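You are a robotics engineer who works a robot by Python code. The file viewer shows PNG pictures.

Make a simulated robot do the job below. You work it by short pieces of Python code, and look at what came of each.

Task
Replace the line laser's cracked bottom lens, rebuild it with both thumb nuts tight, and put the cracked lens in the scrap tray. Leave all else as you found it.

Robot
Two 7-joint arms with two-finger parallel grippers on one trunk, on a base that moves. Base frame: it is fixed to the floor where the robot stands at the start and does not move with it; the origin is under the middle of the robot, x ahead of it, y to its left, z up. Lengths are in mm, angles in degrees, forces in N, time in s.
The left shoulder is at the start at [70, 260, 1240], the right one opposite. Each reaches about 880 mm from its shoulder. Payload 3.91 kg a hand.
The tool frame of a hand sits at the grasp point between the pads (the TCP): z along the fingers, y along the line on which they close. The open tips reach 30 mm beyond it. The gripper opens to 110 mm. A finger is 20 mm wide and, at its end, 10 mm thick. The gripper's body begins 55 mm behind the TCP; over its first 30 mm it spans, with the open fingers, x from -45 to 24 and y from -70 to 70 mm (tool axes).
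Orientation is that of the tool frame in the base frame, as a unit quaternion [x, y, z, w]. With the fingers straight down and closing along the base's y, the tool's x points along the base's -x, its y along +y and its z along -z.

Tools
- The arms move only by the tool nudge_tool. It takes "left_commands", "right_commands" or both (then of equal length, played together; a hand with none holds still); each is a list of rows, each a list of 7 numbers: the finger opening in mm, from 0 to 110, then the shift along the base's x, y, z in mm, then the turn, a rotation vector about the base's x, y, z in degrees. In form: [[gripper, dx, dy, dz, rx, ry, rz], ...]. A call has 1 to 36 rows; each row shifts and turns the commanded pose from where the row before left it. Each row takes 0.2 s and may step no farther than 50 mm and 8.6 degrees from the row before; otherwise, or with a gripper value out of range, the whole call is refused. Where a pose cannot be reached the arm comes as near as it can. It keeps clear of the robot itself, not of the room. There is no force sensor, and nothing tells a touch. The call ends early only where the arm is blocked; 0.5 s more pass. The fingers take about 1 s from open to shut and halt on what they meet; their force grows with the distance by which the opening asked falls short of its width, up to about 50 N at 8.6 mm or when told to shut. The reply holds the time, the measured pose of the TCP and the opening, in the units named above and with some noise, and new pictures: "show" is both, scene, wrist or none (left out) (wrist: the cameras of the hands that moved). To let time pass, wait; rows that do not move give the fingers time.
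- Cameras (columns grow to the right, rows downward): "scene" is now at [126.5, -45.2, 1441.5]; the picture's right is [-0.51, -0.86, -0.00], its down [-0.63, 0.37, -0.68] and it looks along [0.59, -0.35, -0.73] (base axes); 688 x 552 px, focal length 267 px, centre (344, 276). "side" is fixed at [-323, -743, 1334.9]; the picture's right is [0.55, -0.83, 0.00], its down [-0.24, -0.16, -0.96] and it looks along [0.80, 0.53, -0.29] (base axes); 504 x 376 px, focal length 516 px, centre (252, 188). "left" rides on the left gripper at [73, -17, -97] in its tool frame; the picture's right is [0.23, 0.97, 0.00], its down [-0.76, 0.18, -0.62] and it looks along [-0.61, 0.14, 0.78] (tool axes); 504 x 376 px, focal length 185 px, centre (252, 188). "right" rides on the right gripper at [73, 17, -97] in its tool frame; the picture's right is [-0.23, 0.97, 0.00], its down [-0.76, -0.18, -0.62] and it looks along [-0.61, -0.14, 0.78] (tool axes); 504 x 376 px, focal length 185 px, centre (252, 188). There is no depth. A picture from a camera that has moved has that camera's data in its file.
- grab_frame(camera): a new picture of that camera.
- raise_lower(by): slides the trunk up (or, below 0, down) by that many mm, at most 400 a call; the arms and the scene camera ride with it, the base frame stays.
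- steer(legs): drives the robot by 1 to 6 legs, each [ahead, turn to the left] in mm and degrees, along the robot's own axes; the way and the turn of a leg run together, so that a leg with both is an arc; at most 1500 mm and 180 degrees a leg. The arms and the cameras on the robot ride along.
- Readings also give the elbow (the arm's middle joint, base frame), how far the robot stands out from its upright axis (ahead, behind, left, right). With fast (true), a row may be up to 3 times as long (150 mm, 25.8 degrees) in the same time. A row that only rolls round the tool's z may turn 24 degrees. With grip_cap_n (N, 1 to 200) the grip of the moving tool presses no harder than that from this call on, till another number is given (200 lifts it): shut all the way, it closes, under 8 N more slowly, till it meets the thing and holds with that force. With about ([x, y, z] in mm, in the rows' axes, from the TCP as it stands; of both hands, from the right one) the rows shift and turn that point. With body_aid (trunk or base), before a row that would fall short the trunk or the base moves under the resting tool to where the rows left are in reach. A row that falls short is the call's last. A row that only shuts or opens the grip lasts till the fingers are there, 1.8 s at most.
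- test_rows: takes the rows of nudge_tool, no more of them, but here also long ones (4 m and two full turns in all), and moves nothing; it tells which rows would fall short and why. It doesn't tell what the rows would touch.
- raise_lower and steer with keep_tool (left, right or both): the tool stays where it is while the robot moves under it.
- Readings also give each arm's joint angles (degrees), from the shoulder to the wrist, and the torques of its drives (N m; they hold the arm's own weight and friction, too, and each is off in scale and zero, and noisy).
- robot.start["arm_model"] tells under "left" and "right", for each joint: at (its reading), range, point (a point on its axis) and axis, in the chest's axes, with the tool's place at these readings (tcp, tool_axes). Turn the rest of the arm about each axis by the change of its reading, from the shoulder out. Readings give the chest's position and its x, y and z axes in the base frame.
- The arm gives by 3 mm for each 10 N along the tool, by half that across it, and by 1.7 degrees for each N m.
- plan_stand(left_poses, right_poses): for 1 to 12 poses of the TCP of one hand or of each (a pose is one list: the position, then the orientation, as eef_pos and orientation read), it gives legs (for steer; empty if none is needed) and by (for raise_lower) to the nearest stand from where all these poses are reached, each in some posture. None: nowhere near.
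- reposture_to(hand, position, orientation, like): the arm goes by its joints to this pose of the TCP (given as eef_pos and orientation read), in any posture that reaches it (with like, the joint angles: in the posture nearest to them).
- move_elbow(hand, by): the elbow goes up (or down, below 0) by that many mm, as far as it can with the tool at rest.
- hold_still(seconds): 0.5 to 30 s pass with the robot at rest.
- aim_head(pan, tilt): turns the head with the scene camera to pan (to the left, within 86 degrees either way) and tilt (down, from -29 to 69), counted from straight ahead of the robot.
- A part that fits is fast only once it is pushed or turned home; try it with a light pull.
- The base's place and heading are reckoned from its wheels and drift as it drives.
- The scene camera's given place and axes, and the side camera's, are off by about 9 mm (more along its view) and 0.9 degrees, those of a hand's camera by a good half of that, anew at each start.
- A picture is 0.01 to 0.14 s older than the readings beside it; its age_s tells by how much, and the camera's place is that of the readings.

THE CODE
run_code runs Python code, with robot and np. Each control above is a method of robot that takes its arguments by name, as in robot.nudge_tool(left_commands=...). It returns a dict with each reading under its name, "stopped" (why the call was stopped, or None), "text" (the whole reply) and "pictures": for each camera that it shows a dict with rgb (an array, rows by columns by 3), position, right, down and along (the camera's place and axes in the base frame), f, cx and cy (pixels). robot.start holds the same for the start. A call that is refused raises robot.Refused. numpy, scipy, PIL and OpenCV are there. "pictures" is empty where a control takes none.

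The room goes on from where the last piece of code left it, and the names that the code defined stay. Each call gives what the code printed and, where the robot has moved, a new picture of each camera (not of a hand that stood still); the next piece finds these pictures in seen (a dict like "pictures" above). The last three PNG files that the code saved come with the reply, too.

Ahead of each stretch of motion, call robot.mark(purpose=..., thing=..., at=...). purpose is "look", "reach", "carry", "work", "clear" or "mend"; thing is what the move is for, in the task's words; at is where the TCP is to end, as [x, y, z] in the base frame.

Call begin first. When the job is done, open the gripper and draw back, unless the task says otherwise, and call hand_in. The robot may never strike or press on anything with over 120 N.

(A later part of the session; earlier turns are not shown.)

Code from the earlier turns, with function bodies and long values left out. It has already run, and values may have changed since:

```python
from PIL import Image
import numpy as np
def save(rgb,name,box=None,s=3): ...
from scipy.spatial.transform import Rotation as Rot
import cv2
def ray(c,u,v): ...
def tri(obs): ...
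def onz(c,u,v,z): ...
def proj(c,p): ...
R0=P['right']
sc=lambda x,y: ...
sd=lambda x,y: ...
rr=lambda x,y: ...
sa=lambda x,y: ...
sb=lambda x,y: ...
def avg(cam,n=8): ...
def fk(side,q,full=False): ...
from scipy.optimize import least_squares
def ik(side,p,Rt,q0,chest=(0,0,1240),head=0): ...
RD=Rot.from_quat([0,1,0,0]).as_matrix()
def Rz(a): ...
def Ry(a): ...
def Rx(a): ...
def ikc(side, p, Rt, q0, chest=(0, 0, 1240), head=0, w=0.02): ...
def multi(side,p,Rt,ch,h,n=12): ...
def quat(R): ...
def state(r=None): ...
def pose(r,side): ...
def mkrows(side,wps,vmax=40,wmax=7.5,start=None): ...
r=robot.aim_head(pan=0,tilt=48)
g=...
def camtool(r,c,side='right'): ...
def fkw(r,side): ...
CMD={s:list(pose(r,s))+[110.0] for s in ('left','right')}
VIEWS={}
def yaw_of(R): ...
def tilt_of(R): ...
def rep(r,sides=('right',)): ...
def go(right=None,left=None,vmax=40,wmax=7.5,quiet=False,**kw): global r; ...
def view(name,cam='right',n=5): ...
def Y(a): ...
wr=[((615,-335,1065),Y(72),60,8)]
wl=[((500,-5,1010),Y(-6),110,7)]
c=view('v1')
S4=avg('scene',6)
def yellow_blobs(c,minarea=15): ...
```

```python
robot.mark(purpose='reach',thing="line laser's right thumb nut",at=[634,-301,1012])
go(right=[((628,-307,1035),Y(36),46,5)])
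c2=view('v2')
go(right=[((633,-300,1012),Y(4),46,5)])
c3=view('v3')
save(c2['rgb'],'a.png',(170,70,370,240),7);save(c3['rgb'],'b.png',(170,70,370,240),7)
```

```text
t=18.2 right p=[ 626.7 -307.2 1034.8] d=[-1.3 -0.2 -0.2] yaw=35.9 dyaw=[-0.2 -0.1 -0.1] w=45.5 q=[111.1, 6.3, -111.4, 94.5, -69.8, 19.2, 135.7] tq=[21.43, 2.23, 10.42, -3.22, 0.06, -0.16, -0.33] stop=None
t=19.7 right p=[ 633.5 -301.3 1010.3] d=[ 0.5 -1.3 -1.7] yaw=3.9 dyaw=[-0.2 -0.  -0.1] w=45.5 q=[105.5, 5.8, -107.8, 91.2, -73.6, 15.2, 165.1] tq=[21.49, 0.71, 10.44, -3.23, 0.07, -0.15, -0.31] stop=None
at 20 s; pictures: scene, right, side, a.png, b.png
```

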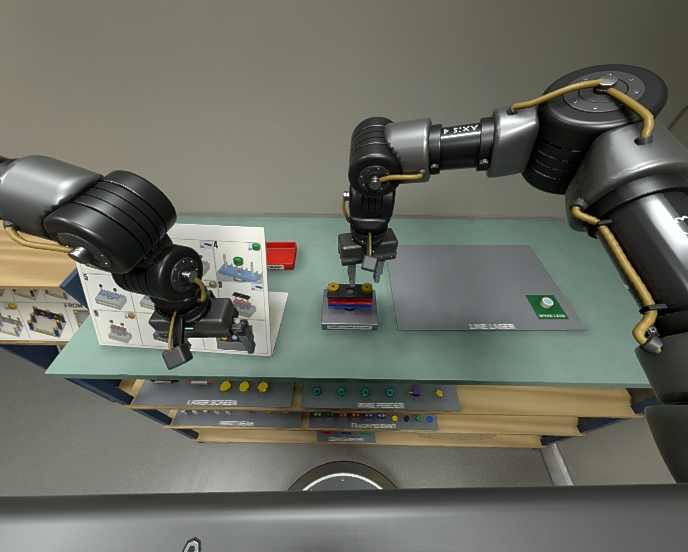

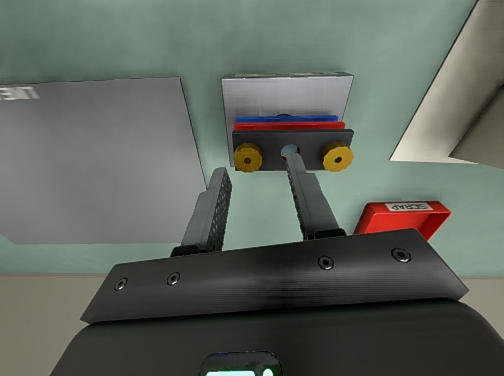

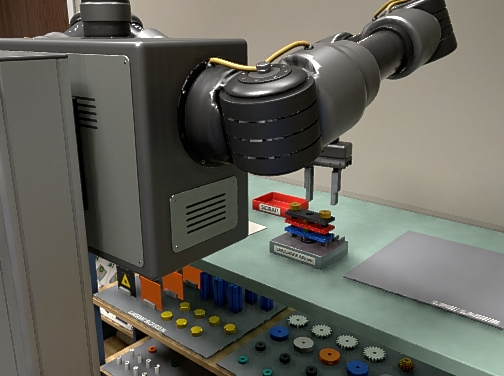

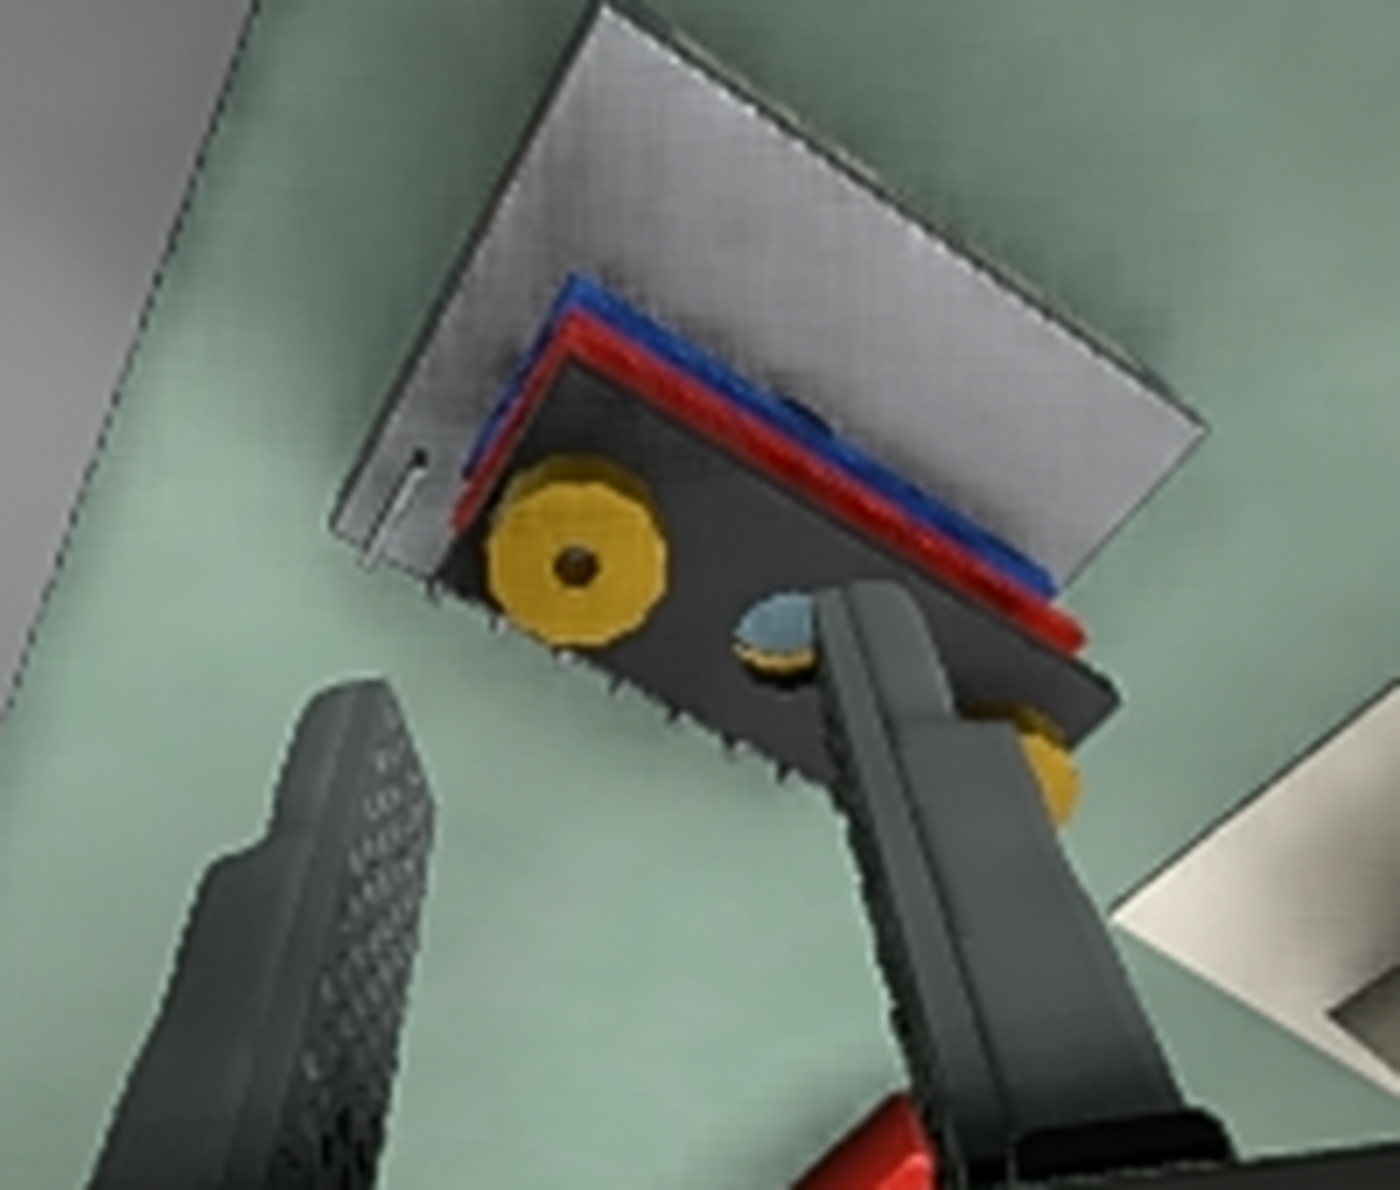

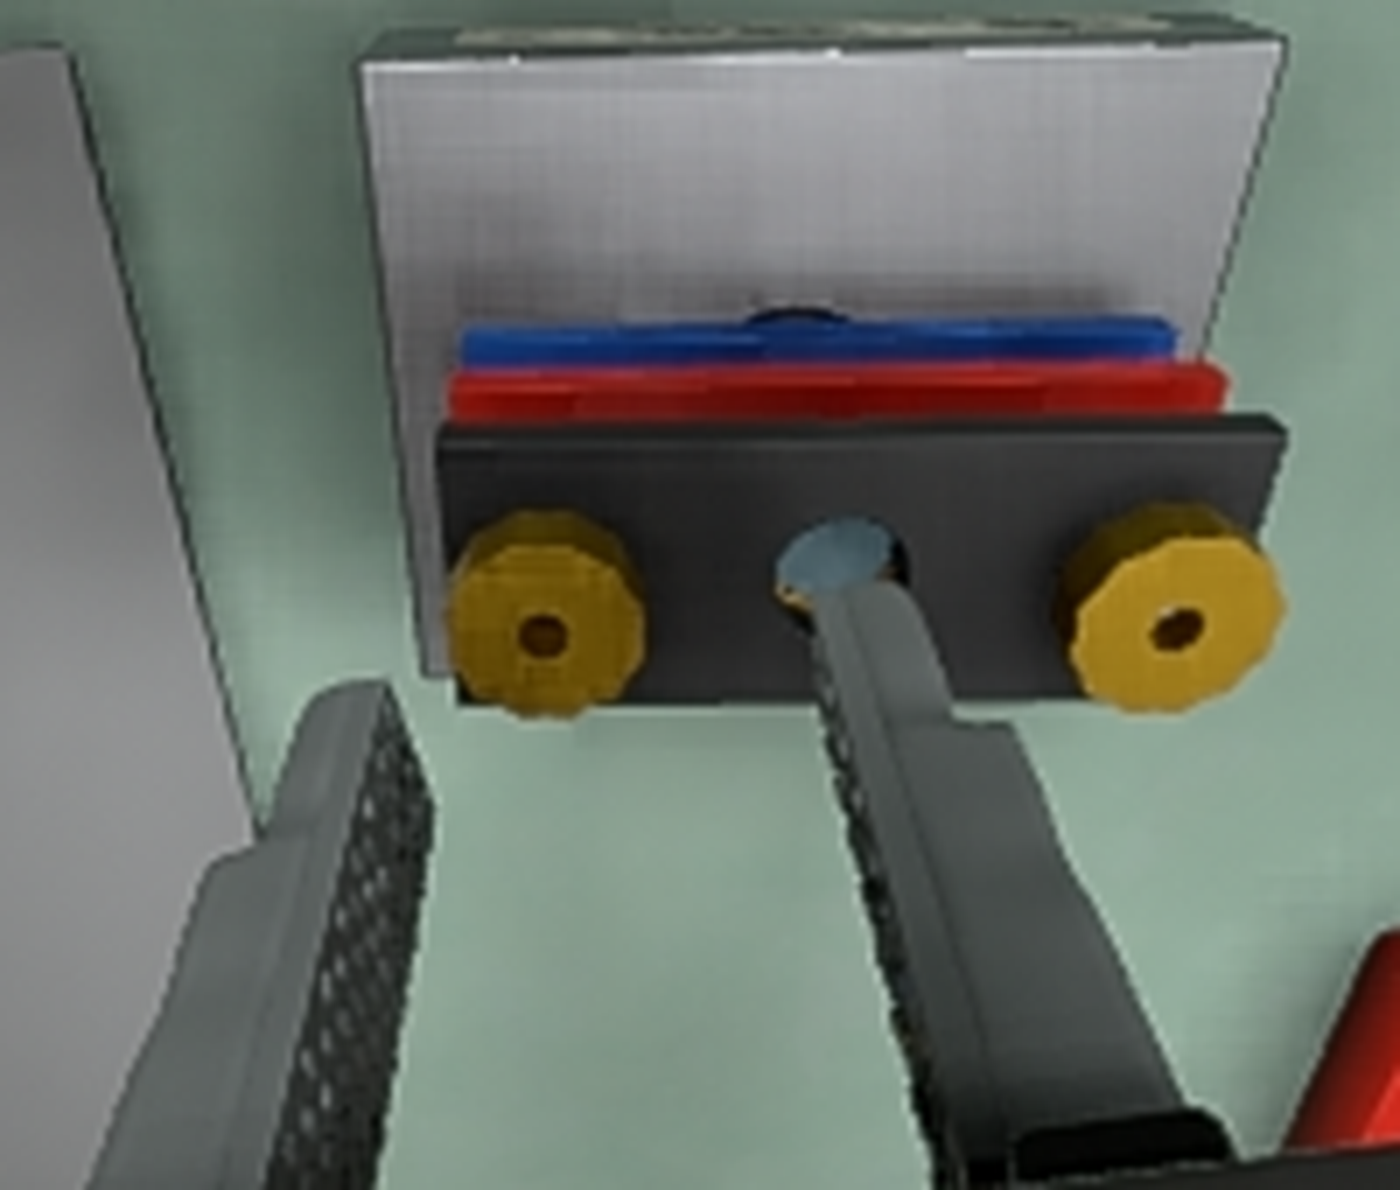

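```python
def patches(items,name,half=10,s=11,cols=6):
    from PIL import ImageDraw
    W=2*half*s;rows=(len(items)+cols-1)//cols
    out=Image.new('RGB',(cols*(W+4),rows*(W+16)),'white');d=ImageDraw.Draw(out)
    for i,(c,u,v,lab) in enumerate(items):
        im=Image.fromarray(np.clip(c['rgb'],0,255).astype(np.uint8)).transform((W,W),Image.AFFINE,(1/s,0,u-half,0,1/s,v-half),Image.BICUBIC)
        x0=(i%cols)*(W+4);y0=(i//cols)*(W+16);out.paste(im,(x0,y0+14));d.text((x0,y0),lab,fill='black')
        cx,cy=x0+W/2,y0+14+W/2
        for a,b in((1,0),(-1,0),(0,1),(0,-1)): d.line([cx+a*4,cy+b*4,cx+a*14,cy+b*14],fill=(255,0,255))
    out.save(name)
OBS=[]
def add(v,x0,y0,s,**pts):
    for k,(x,y) in pts.items(): OBS.append([v,k,x0+x/s,y0+y/s])
add('v1',205,90,9,nR=(455,630),nL=(640,1032),bFR=(708,116),bBR=(103,378),kFR=(550,452),kBR=(292,543),kFL=(768,996),kBL=(553,1062))
add('v1',0,0,3,mFL=(807,176),mBL=(309,438),foot=(795,654))
add('v2',170,70,7,nR=(576,566),bFR=(605,6),bFL=(1208,430),bBR=(332,527),kFR=(571,358),kFL=(1121,703),foot=(1112,918))
add('v3',170,70,7,nR=(543,635),nL=(1177,628),bFR=(362,66),bFL=(1283,44),bBR=(422,678),kFR=(438,452),kFL=(1287,436),kBR=(457,706),mFL=(68,50))
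add('v3',0,0,1,foot=(390,160.5))
add('v0',0,0,1,mFL=(247.5,191),mBL=(120,208))
FING=[('v3',(10,-1,30),170+387/7,70+682/7),('v3',(-10,-1,30),170+435/7,70+800/7),('v3',(10,1,30),170+815/7,70+595/7),
      ('v1',(10,-1,30),205+105/9,90+708/9),('v1',(-10,-1,30),205+175/9,90+872/9),('v1',(10,1,30),205+812/9,90+570/9),
      ('v0',(10,-1,30),70+943/8,105+553/8),('v0',(-10,-1,30),70+1017/8,105+697/8),('v0',(10,1,30),330.3,147.3)]
patches([(VIEWS[v],u,w,v+k) for v,k,u,w in OBS],'a.png',half=8,s=13,cols=7)
patches([(VIEWS[v],u,w,v+str(k)) for v,k,u,w in FING],'b.png',half=12,s=13,cols=3)
```

```text
at 20 s; pictures: a.png, b.png
```

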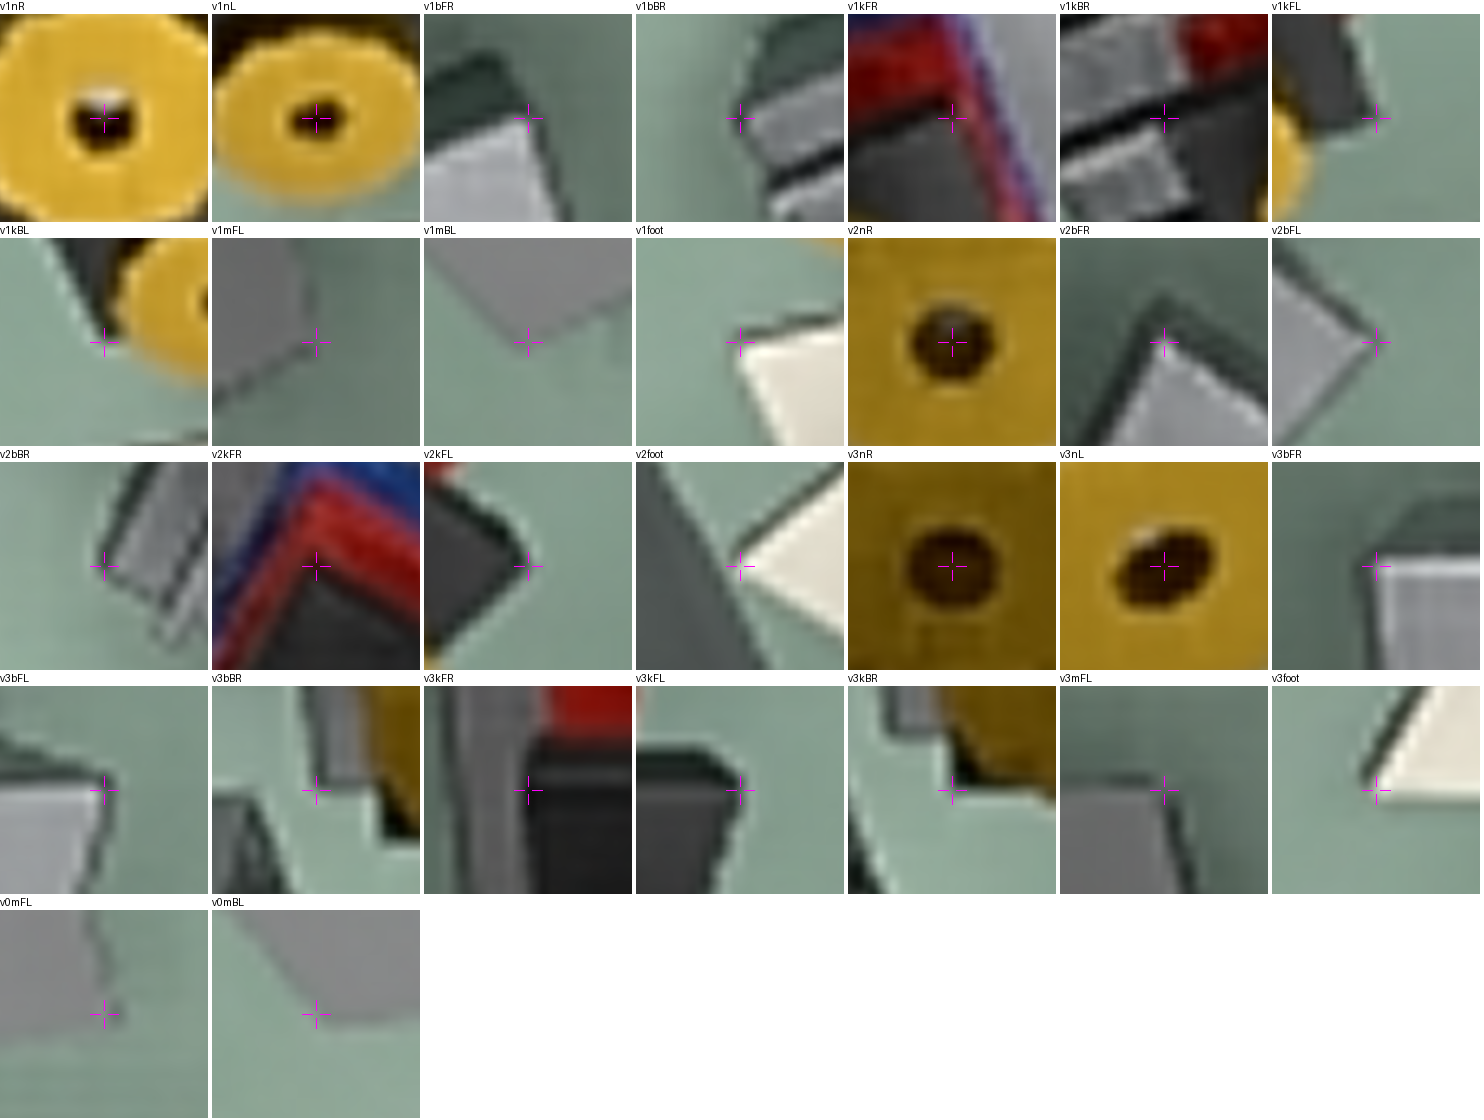

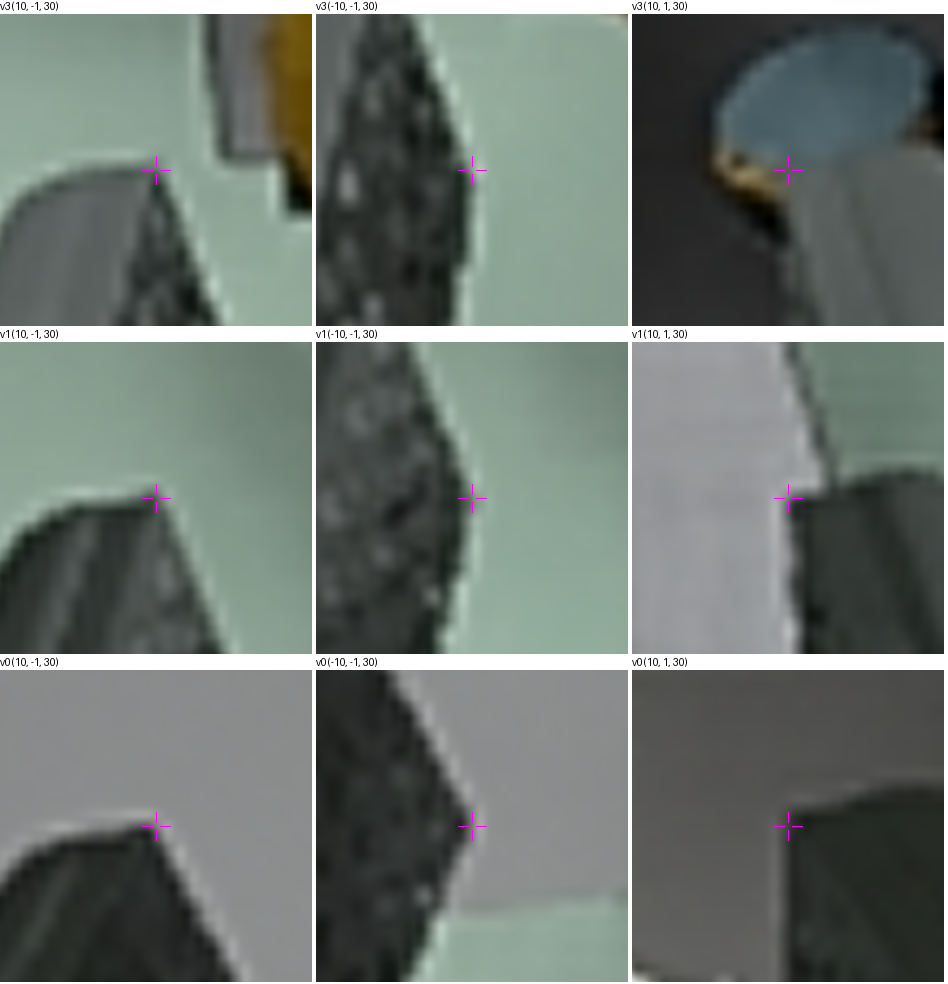

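```python
for o in OBS:
    if o[0]=='v0' and o[1]=='mFL': o[2]+=1.0;o[3]+=0.7
    if o[0]=='v0' and o[1]=='mBL': o[2]+=1.0;o[3]+=0.9
    if o[0]=='v3' and o[1]=='foot': o[3]+=0.6;o[2]-=0.4
    if o[0]=='v3' and o[1]=='mFL': o[3]-=0.5
FING[-1]=('v0',(10,1,30),330.3,146.5)
_c=camtool(robot.start,R0)
Rc0=np.array([_c[1],_c[2],_c[3]]).T;U,_,Vt=np.linalg.svd(Rc0);Rc0=U@Vt
tc0=np.array([73,17,-97.])
HE={'t':tc0.copy(),'R':Rc0.copy(),'f':184.8}
def pj(Rw,tw,P,f=184.8):
    q=Rw.T@(np.asarray(P,float)-tw);return np.array([252+f*q[0]/q[2],188+f*q[1]/q[2]])
def cam(v,he=None):
    he=he or HE;c=VIEWS[v] if isinstance(v,str) else v
    Rw=c['R']@he['R'];d=dict(c);d.update(position=c['p']+c['R']@he['t'],right=Rw[:,0],down=Rw[:,1],along=Rw[:,2],f=he['f']);return d
def bundle(OBS,usef=True,sp=0.2,sr=0.07,freef=False,verbose=True):
    vs=sorted({o[0] for o in OBS});ks=sorted({o[1] for o in OBS})
    P0=[]
    for k in ks:
        ob=[(cam(o[0]),o[2],o[3]) for o in OBS if o[1]==k]
        P0.append(tri(ob)[0] if len(ob)>1 else onz(*ob[0],955))
    P0=np.array(P0)
    def un(x):
        return tc0+x[:3],Rc0@Rot.from_rotvec(np.radians(x[3:6])).as_matrix(),184.8+x[6],x[7:9],x[9:9+6*len(vs)].reshape(-1,6),P0+x[9+6*len(vs):].reshape(-1,3)
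    def f(x):
        t,Rc,ff,fg,dv,Pp=un(x);res=[]
        cs={}
        for i,v in enumerate(vs):
            R=Rot.from_rotvec(np.radians(dv[i,3:])).as_matrix()@VIEWS[v]['R'];p=VIEWS[v]['p']+dv[i,:3];cs[v]=(R@Rc,p+R@t)
        for v,k,u,w in OBS: res+=list((pj(*cs[v],Pp[ks.index(k)],ff)-[u,w])/0.3)
        for v,k,u,w in FING:
            res+=list((pj(Rc,t,[k[0]*(1+fg[0]/10),k[1]*VIEWS[v]['w']/2,k[2]+fg[1]],ff)-[u,w])/(0.4 if usef else 100))
        return np.r_[res,x[:3]/4,x[3:6]/0.6,x[6]/(2 if freef else 0.05),fg/0.7,(dv[:,:3]/sp).ravel(),(dv[:,3:]/sr).ravel(),(Pp-P0).ravel()/100]
    s=least_squares(f,np.zeros(9+6*len(vs)+3*len(ks)),loss='soft_l1',f_scale=2)
    t,Rc,ff,fg,dv,Pp=un(s.x);sd=np.sqrt(np.diag(np.linalg.inv(s.jac.T@s.jac)))
    if verbose:
        with np.printoptions(precision=2):
            print('t',t,'rot',s.x[3:6],'f',ff,'fg',fg,'sd',sd[:7],'rms px',np.sqrt(np.mean(s.fun[:2*len(OBS)]**2))*0.3)
            print('fing res',s.fun[2*len(OBS):2*len(OBS)+2*len(FING)]*(0.4 if usef else 100))
            for i,v in enumerate(vs): print(v,dv[i])
            for i,k in enumerate(ks): print(k,Pp[i],sd[9+6*len(vs)+3*i:][:3])
    return {'t':t,'R':Rc,'f':ff},dict(zip(ks,Pp))
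he,PT=bundle(OBS,False);he,PT=bundle(OBS,True)
```

```text
t [ 77.35  14.7  -96.62] rot [ 0.71 -0.42 -0.89] f 184.80242573249305 fg [-0. -0.] sd [1.26 0.93 3.96 0.24 0.2  0.25 0.05] rms px 0.28480188748287244
fing res [ 1.92 -4.06  2.12 -0.93 -1.39 -2.79  2.3  -3.7   2.15 -2.19 -0.99 -2.9
  1.54 -3.46  1.91 -2.59 -0.82 -2.87]
v0 [ 0.    0.01 -0.04 -0.01  0.04  0.01]
v1 [-0.19 -0.05  0.02  0.    0.01 -0.01]
v2 [ 0.77 -0.04  0.06 -0.04 -0.1  -0.01]
v3 [-0.22  0.08 -0.04  0.02  0.04  0.01]
bBR [ 681.52 -345.78  888.67] [0.86 0.57 4.55]
bFL [ 594.45 -200.34  892.11] [1.07 2.05 5.85]
bFR [ 577.67 -331.32  887.33] [0.73 0.69 4.46]
foot [ 719.74 -116.47  862.68] [2.2  3.08 5.83]
kBL [ 665.46 -221.03  949.96] [29.37 62.77 72.23]
kBR [ 650.87 -326.66  950.16] [0.57 0.52 4.23]
kFL [ 626.68 -217.63  951.13] [0.82 1.24 4.45]
kFR [ 613.05 -320.9   950.88] [0.57 0.54 4.24]
mBL [ 885.98 -420.4   858.31] [2.16 1.22 4.8 ]
mFL [ 570.67 -384.17  858.9 ] [0.77 0.83 4.25]
nL [ 644.14 -232.68  964.04] [0.83 1.06 4.34]
nR [ 633.8  -310.56  964.27] [0.53 0.52 4.2 ]
t [ 76.61  15.65 -91.96] rot [ 0.65 -0.63 -0.73] f 184.80315950925078 fg [-0.88 -0.12] sd [0.58 0.46 0.85 0.2  0.15 0.15 0.05] rms px 0.2824253845420727
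fing res [ 0.63 -0.61  0.59  1.04 -1.28  0.33  0.83 -0.21  0.41 -0.17 -0.62  0.17
 -0.52  0.18 -0.51 -0.41  0.57 -0.04]
v0 [-0.02  0.03 -0.04  0.    0.06  0.02]
v1 [-0.06 -0.05  0.05 -0.01 -0.02 -0.  ]
v2 [ 0.78 -0.07  0.05 -0.05 -0.1  -0.01]
v3 [-0.38  0.09 -0.07  0.03  0.06  0.01]
bBR [ 681.42 -345.34  885.02] [0.86 0.48 1.97]
bFL [ 595.24 -200.37  888.88] [0.86 1.87 4.03]
bFR [ 578.02 -330.48  883.57] [0.48 0.47 1.71]
foot [ 720.16 -117.6   859.63] [2.14 2.79 4.01]
kBL [ 664.94 -222.76  948.26] [29.79 62.65 72.16]
kBR [ 650.89 -326.12  946.24] [0.56 0.34 1.25]
kFL [ 627.09 -217.67  947.61] [0.7 0.9 1.7]
kFR [ 613.22 -320.2   946.87] [0.44 0.31 1.23]
mBL [ 886.66 -420.74  853.66] [2.15 1.04 2.44]
mFL [ 570.88 -383.27  854.71] [0.53 0.65 1.45]
nL [ 644.4  -232.65  960.37] [0.76 0.72 1.5 ]
nR [ 633.91 -309.98  960.33] [0.48 0.29 1.14]
at 20 s; pictures: none, as the robot has not moved
```

```python
for v in VIEWS:
    c=VIEWS[v];print(v,c['R'].T@(c['position']-c['p']), c['position']-c['p']-c['R']@tc0)
r=robot.hold_still(seconds=0.5);rep(r);print(fkw(r,'right')[0],r['chest position'],r['robot x, y, heading'])
c=view('v3b');print(c['R'].T@(c['position']-c['p']))
a=VIEWS['v3']['rgb'][60:240,150:400].mean(2);b=c['rgb'][60:240,150:400].mean(2)
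print(np.abs(a-b).mean())
```

```text
v0 [ 73.7  18.1 -95.7] [-1.2 -0.7 -1.3]
v1 [ 72.6  18.4 -96. ] [-1.2  0.8 -1. ]
v2 [ 72.   17.1 -97.7] [0.7 0.7 0.7]
v3 [ 72.9  16.6 -97.7] [ 0.1 -0.4  0.7]
t=20.2 right p=[ 633.6 -301.1 1010.4] d=[ 0.6 -1.1 -1.6] yaw=4.0 dyaw=[-0.2  0.1  0. ] w=45.5 q=[105.5, 5.8, -107.9, 91.2, -73.6, 15.2, 165.1] tq=[21.94, 1.42, 10.65, -2.81, 0.01, -0.08, -0.3] stop=None
[ 631.6 -301.2 1011.5] [117.0, -192.2, 1240.0] [114.6, -193.9, -6.1]
[ 73.2  16.6 -97.5]
1.3876725925925928
at 20 s; pictures: scene, side
```

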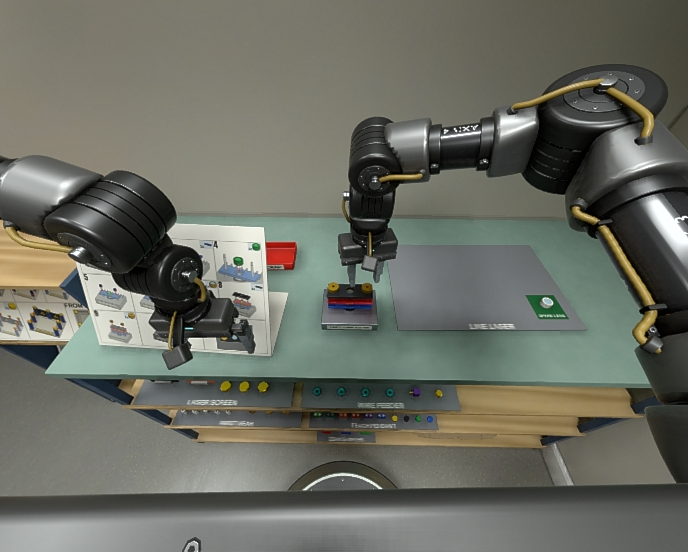

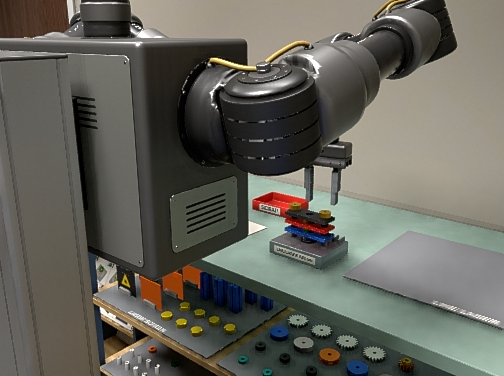

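```python
he,PT=bundle(OBS,True,sp=1.0,sr=0.1)
for v in VIEWS:
    c=VIEWS[v]
    Rcam=np.array([c['right'],c['down'],c['along']]).T
    print(v,c['position']-c['p']-c['R']@tc0, np.round(np.degrees(Rot.from_matrix(Rcam@Rc0.T@c['R'].T).as_rotvec()),2))
```

```text
t [ 76.56  15.73 -91.94] rot [ 0.64 -0.65 -0.63] f 184.80175636001675 fg [-0.93 -0.14] sd [0.71 0.6  0.9  0.28 0.21 0.17 0.05] rms px 0.24052832021355383
fing res [ 0.56 -0.54  0.52  0.99 -1.36  0.29  0.76 -0.13  0.35 -0.21 -0.71  0.11
 -0.57  0.31 -0.57 -0.39  0.48 -0.16]
v0 [-0.15  0.18 -0.7  -0.01  0.06  0.02]
v1 [-0.1  -0.59  0.47  0.02 -0.04 -0.03]
v2 [ 1.11 -0.07  0.08 -0.06 -0.02  0.02]
v3 [-0.78  0.47  0.16  0.02  0.02  0.  ]
bBR [ 682.04 -345.33  883.75] [1.27 0.84 2.51]
bFL [ 595.85 -198.49  886.  ] [1.25 2.32 4.5 ]
bFR [ 578.05 -330.21  882.23] [0.82 0.82 2.26]
foot [ 721.77 -115.68  857.7 ] [2.69 3.48 4.75]
kBL [ 665.29 -222.83  948.34] [29.91 62.67 72.1 ]
kBR [ 651.34 -326.    945.2 ] [1.03 0.73 1.74]
kFL [ 627.84 -216.42  946.14] [1.18 1.56 2.24]
kFR [ 613.44 -320.01  945.85] [0.85 0.72 1.73]
mBL [ 886.26 -421.55  853.66] [2.69 1.46 2.94]
mFL [ 570.66 -383.19  853.78] [0.84 0.94 1.99]
nL [ 645.09 -231.68  959.27] [1.26 1.35 2.  ]
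nR [ 634.38 -309.73  959.4 ] [0.94 0.74 1.64]
v0 [-1.2 -0.7 -1.3] [-0.1 -0.   0. ]
v1 [-1.2  0.8 -1. ] [ 0.1 -0.1  0. ]
v2 [0.7 0.7 0.7] [-0.  -0.1  0.1]
v3 [ 0.1 -0.4  0.7] [0.1 0.1 0.2]
v3b [-0.2 -0.4  0.5] [ 0.1 -0.1  0.2]
at 20 s; pictures: none, as the robot has not moved
```

```python
cm={'v0':(502.7,-554.5,1085.3),'v1':(615,-335,1065),'v2':(628,-307,1035),'v3':(633,-300,1012),'v3b':(633,-300,1012)}
cy={'v0':None,'v1':72,'v2':36,'v3':4,'v3b':4}
for v in VIEWS:
    c=VIEWS[v];c['pr']=c['p'].copy();c['Rr']=c['R'].copy();c['pc']=np.array(cm[v],float);c['pk']=c['position']-c['R']@tc0
def cost(key):
    for v in VIEWS: VIEWS[v]['p']=VIEWS[v][key] if key!='mix' else (VIEWS[v]['pr']+VIEWS[v]['pk']+VIEWS[v]['pc'])/3
    he,PT=bundle(OBS,True,sp=0.03,sr=0.08,verbose=False)
    e=[proj(cam(v,he),PT[k])-[u,w] for v,k,u,w in OBS]
    print(key,np.sqrt(np.mean(np.square(e))).round(3),he['t'],PT['nR'],PT['nL'],PT['mFL'],PT['mBL'],PT['kFR'],PT['kFL'],PT['kBR'])
    return he,PT
for k in ('pr','pk','pc','mix'): he,PT=cost(k)
```

```text
pr 0.541 [ 76.8  15.8 -91.7] [ 633.9 -310.   960.6] [ 644.5 -233.   960.8] [ 571.2 -383.2  855.2] [ 886.8 -420.6  854. ] [ 613.4 -320.2  947.1] [ 627.  -218.1  948.2] [ 651.  -326.2  946.6]
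pk 0.494 [ 77.6  16.7 -91.4] [ 633.2 -310.2  962.9] [ 643.6 -234.1  963.1] [ 571.6 -382.8  857.5] [ 888.6 -420.1  854.5] [ 612.7 -320.3  949. ] [ 626.6 -219.4  950.7] [ 649.9 -326.3  949.2]
pc 0.668 [ 77.7  16.1 -91.2] [ 633.8 -309.2  961.9] [ 644.2 -232.   962.7] [ 571.6 -381.7  857.3] [ 888.5 -419.9  855.9] [ 613.2 -319.4  948.3] [ 627.7 -216.6  948.7] [ 650.5 -325.1  948.6]
mix 0.418 [ 77.4  16.3 -91.4] [ 633.6 -309.9  961.9] [ 644.  -233.1  962.3] [ 571.5 -382.6  856.9] [ 887.6 -420.2  855.2] [ 613.  -320.   948.2] [ 627.  -218.2  949.4] [ 650.4 -325.9  948.2]
at 20 s; pictures: none, as the robot has not moved
```

```python
HE=he
def view(name,cam_='right',n=5):
    c=avg(cam_,n)
    if cam_ in('left','right'):
        c['pr'],c['R']=pose(r,cam_);c['w']=r[cam_+'_gripper_width'];c['pc']=np.array(CMD[cam_][0],float);c['Rc']=CMD[cam_][1].copy()
        t0=tc0 if cam_=='right' else tc0*[1,-1,1]
        c['pk']=c['position']-c['R']@t0;c['p']=(c['pr']+c['pk']+c['pc'])/3
    VIEWS[name]=c;return c
robot.mark(purpose='reach',thing="line laser's right thumb nut",at=[633.7,-309.8,981.5])
go(right=[((633.6,-309.6,1000),Y(0),38,2),((633.6,-309.6,981.5),Y(-1),38,3)])
c=view('v4');print(c['pr']-c['pc'],c['pk']-c['pc'])
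def overlay(c,pts,name,box=(170,70,370,240),s=7,lines=()):
    from PIL import ImageDraw
    im=Image.fromarray(np.clip(c['rgb'],0,255).astype(np.uint8)).crop(box);im=im.resize((int(im.width*s),int(im.height*s)),Image.BICUBIC);d=ImageDraw.Draw(im)
    T=lambda P:tuple((proj(c,P)-box[:2])*s)
    for k,P in pts.items():
        x,y=T(P)
        for a,b in((1,0),(-1,0),(0,1),(0,-1)): d.line([x+a*3,y+b*3,x+a*10,y+b*10],fill=(255,0,255))
        d.text((x+6,y+6),k,fill=(255,255,255))
    for L in lines: d.line([T(P) for P in L],fill=(0,255,255))
    im.save(name)
def circ(P,rad,n=48): return [np.array(P)+rad*np.array([np.cos(a),np.sin(a),0]) for a in np.linspace(0,2*np.pi,n+1)]
cc=cam('v4');ax=c['p']+c['R']@[0,0,c['p'][2]-PT['nR'][2]]
overlay(cc,{**PT,'ax':ax},'a.png',(170,70,400,250),6,[circ(ax,12)])
```

```text
t=21.7 right p=[ 634.2 -308.9  980.2] d=[ 0.6  0.7 -1.3] yaw=-1.1 dyaw=[-0.2  0.  -0.1] w=37.4 q=[102.4, 6.6, -109.7, 91.1, -71.7, 12.0, 169.3] tq=[22.2, 1.38, 10.79, -1.99, 0.01, -0.09, -0.3] stop=None
[ 0.6  0.7 -1.3] [ 0.1 -0.8 -0.2]
at 22 s; pictures: scene, right, side, a.png
```

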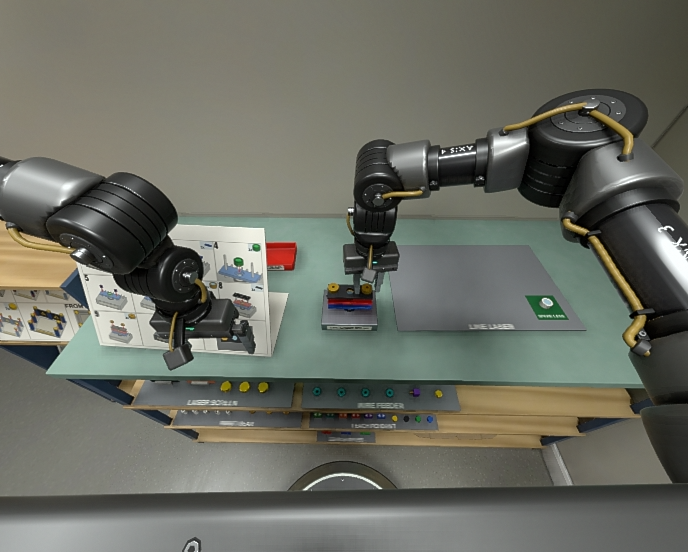

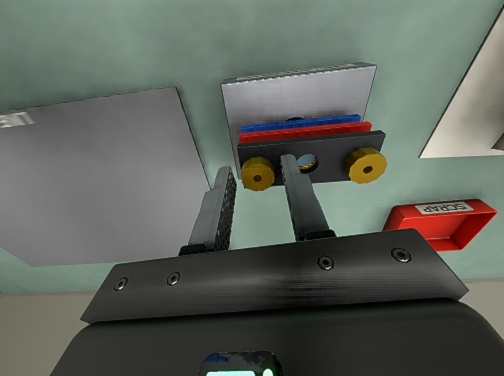

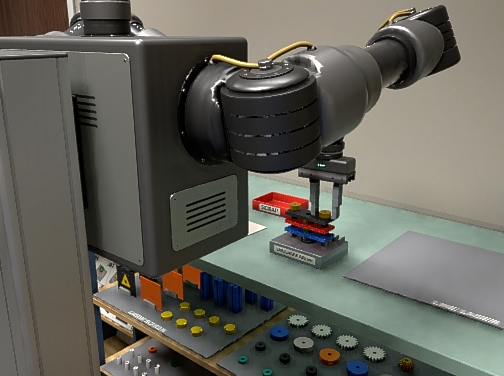

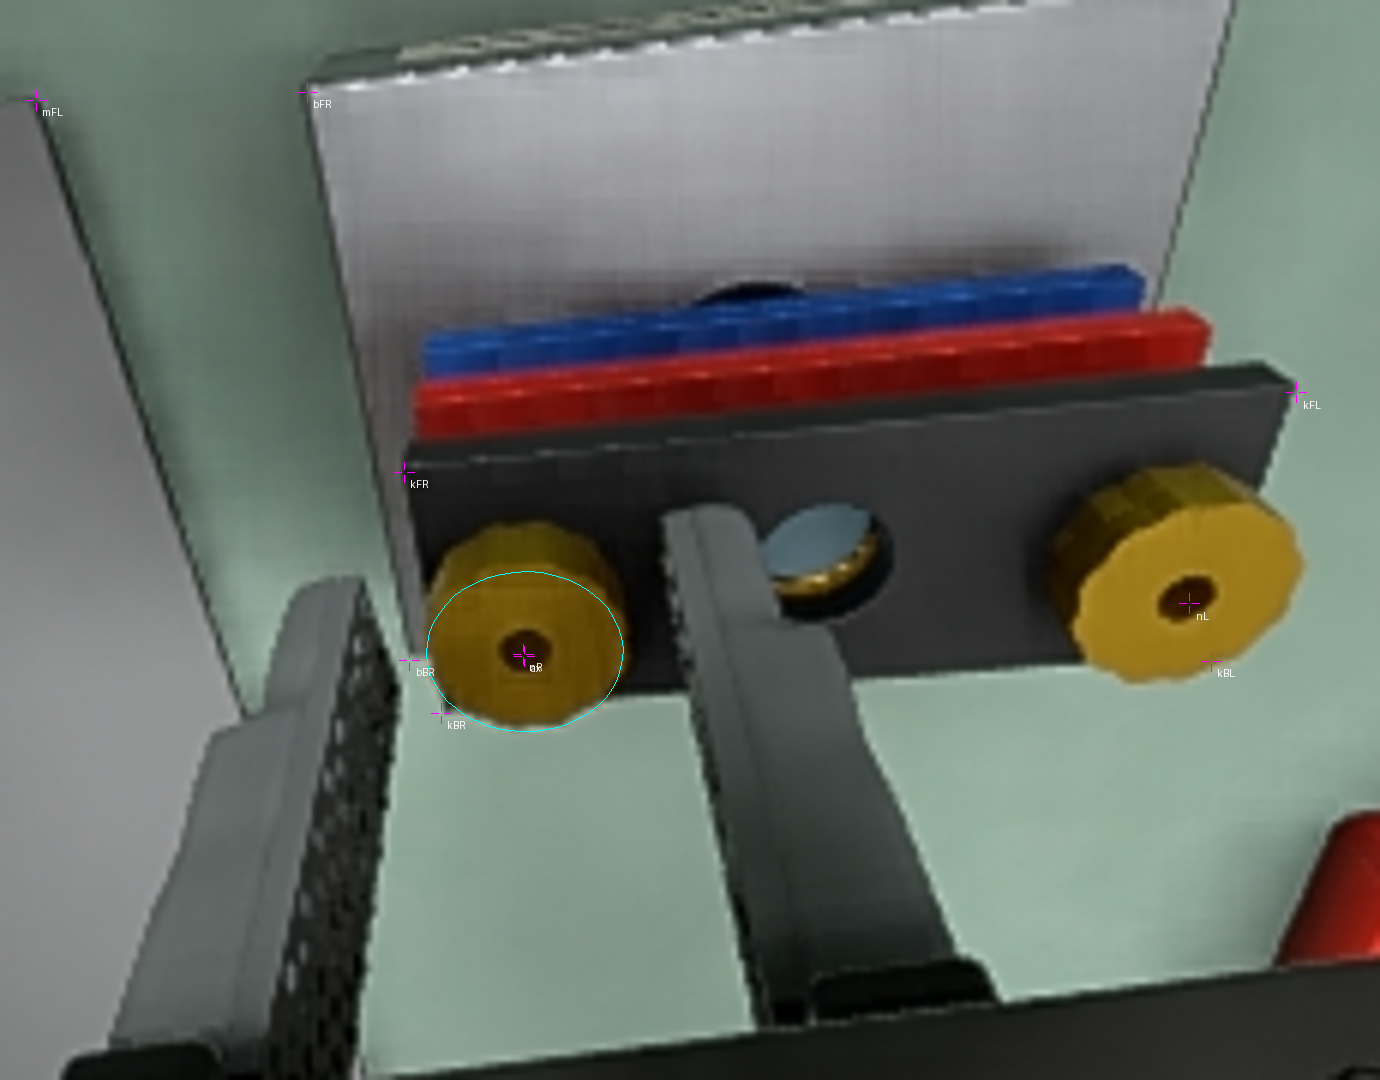

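```python
def setobs(v,x0,y0,s,**pts): add(v,x0,y0,s,**pts)
add('v4',170,70,6,nR=(524,650),nL=(1187,598),bFR=(307,86),kFR=(404,466),kFL=(1296,387),mFL=(35,94))
robot.mark(purpose='work',thing="line laser's right thumb nut",at=[633.3,-309.6,981.3])
go(right=[((633.3,-309.6,981.3),None,0,1),(None,None,0,4)],grip_cap_n=30)
c=view('v5')
def roll(deg,step=22,g=None,side='right',dz=0,**kw):
    global r
    p,R,g0=CMD[side];g=g0 if g is None else g
    n=int(np.ceil(abs(deg)/(step if dz==0 else min(step,8.4))))
    rows=[[float(g),0,0,dz/n,0,0,deg/n]]*n
    r=robot.nudge_tool(**{side+'_commands':rows},**kw)
    CMD[side]=[p+[0,0,dz],Rz(deg)@R,g];rep(r,(side,))
    if r['stopped']: print(r['text'])
    return r
Sa=avg('scene',3)
roll(24,step=8)
c=view('v6');overlay(cam('v6'),PT,'a.png',(150,40,400,250),5.5)
overlay(cam('v5'),PT,'b.png',(150,40,400,250),5.5)
```

```text
t=23.5 right p=[ 634.2 -308.8  980.2] d=[ 0.9  0.8 -1.1] yaw=-1.1 dyaw=[-0.2  0.  -0.1] w=24.9 q=[102.3, 6.5, -109.7, 91.1, -71.8, 12.0, 169.3] tq=[21.81, -0.24, 10.07, -2.87, -0.07, -0.06, -0.24] stop=None
t=24.5 right p=[ 634.1 -309.   980.2] d=[ 0.8  0.6 -1.1] yaw=23.0 dyaw=[-0.2 -0.2 -0. ] w=24.5 q=[104.8, 6.1, -113.2, 92.3, -67.9, 13.6, 146.9] tq=[20.73, 0.28, 10.57, -1.28, 0.24, 0.28, -0.35] stop=None
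at 25 s; pictures: scene, right, side, a.png, b.png
```

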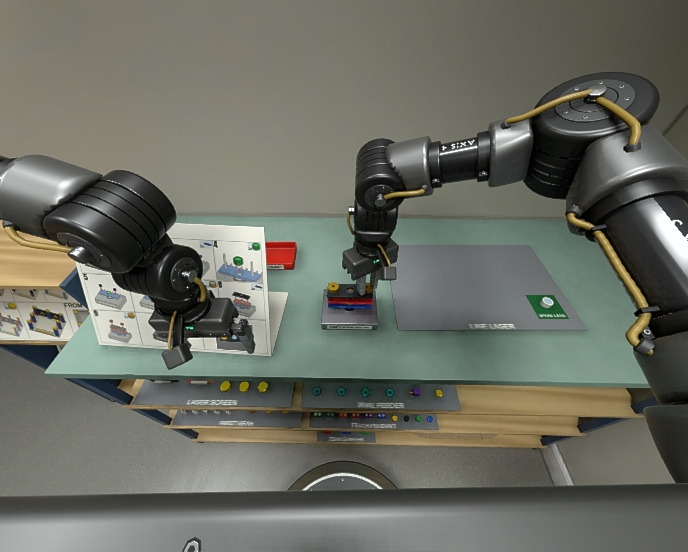

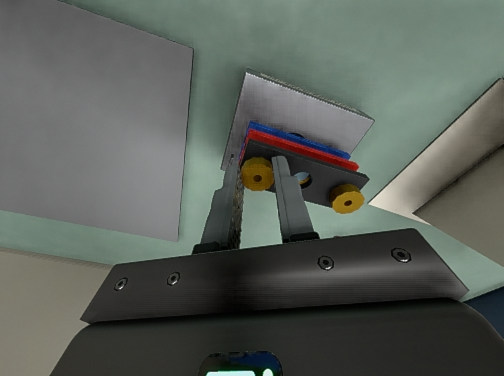

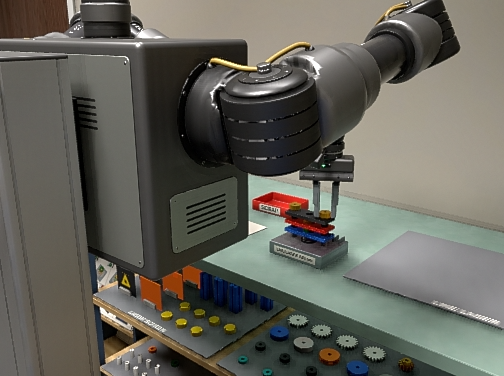

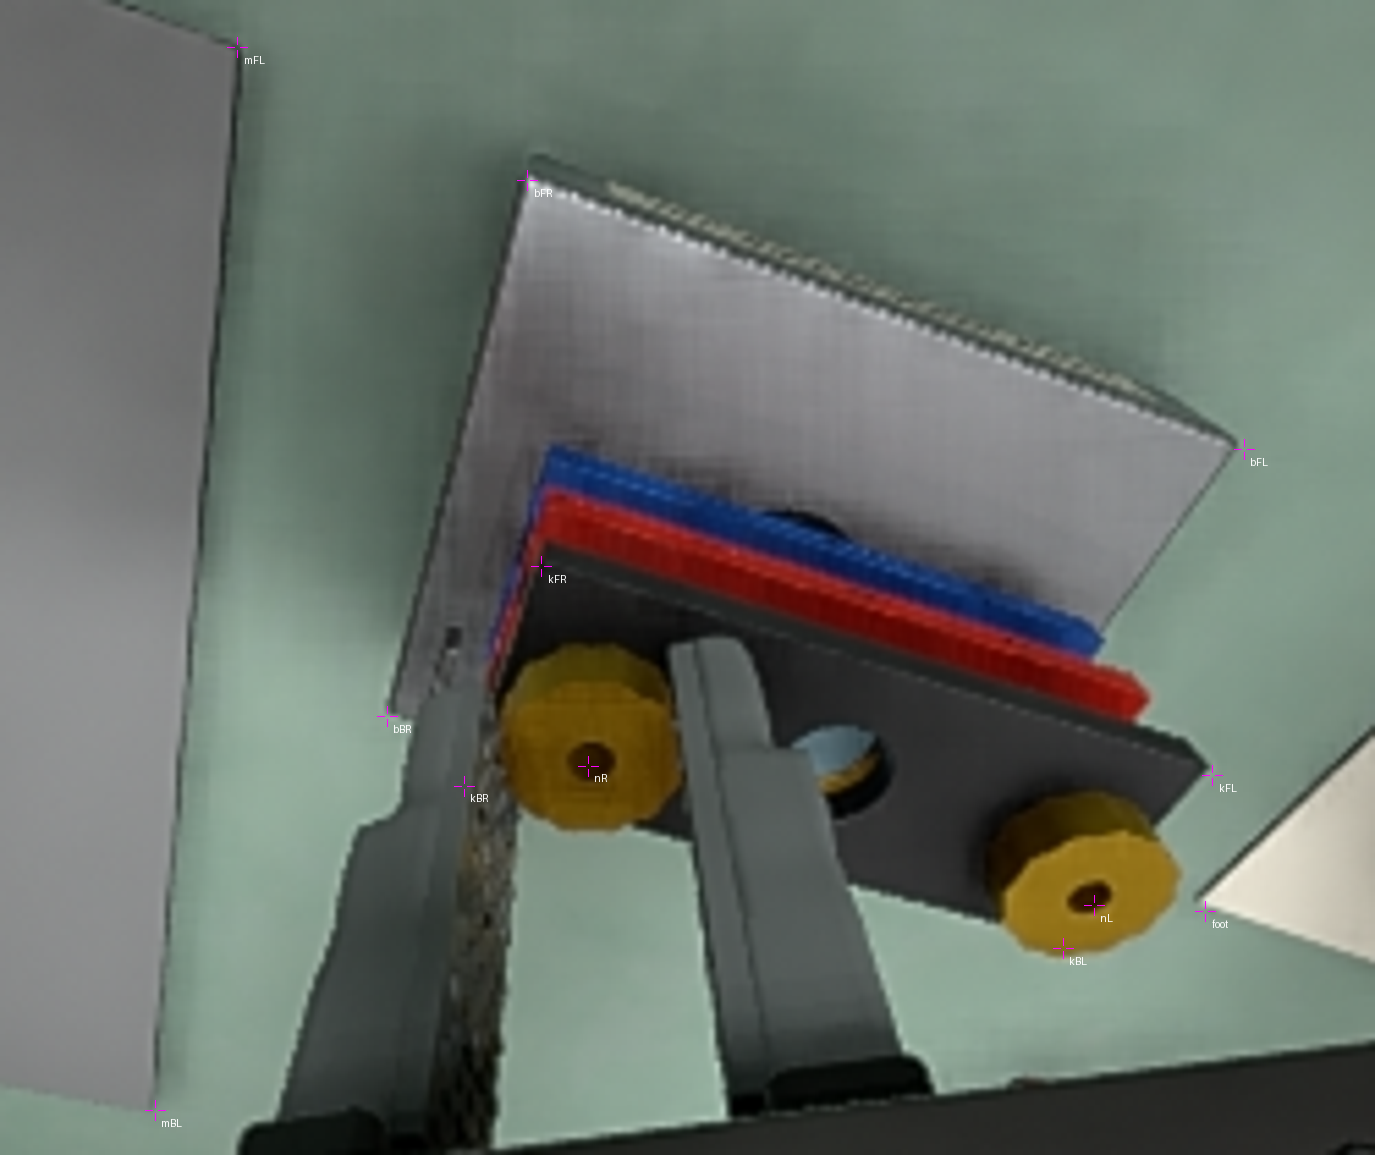

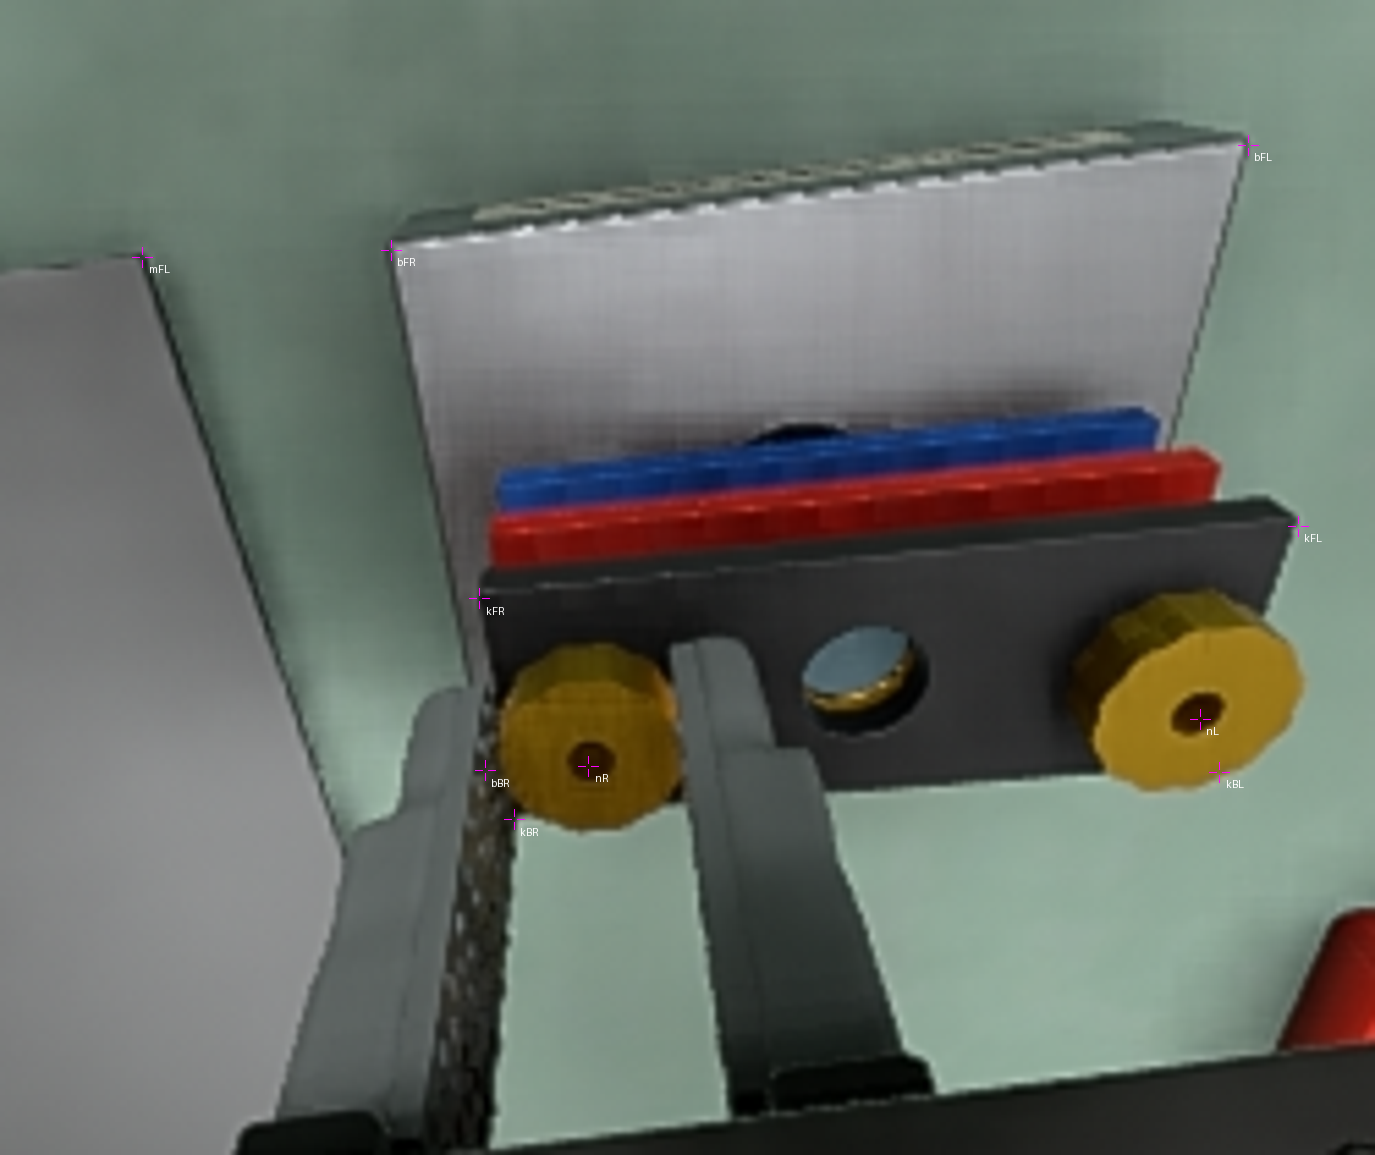

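```python
add('v6',150,40,5.5,nR=(591,761),nL=(1089,898),bFR=(528,176),bFL=(1238,444),kFL=(1210,769),mFL=(238,47),mBL=(153,1111),foot=(1199,900))
print(robot.test_rows(right_commands=[[0,0,0,0,0,0,20]]*16)['text'])
roll(150)
c=view('v7');overlay(cam('v7'),PT,'a.png',(110,40,360,250),5.5)
```

```text
every row is in reach
t=26.3 right p=[ 634.8 -308.9  981.7] d=[1.5 0.7 0.4] yaw=173.1 dyaw=[-0.  -0.3  0.1] w=24.5 q=[113.3, 1.8, -128.2, 95.0, -50.9, 20.0, 3.1] tq=[20.3, 2.05, 7.97, -1.7, -0.13, 0.54, -0.3] stop=None
at 26 s; pictures: scene, right, side, a.png
```

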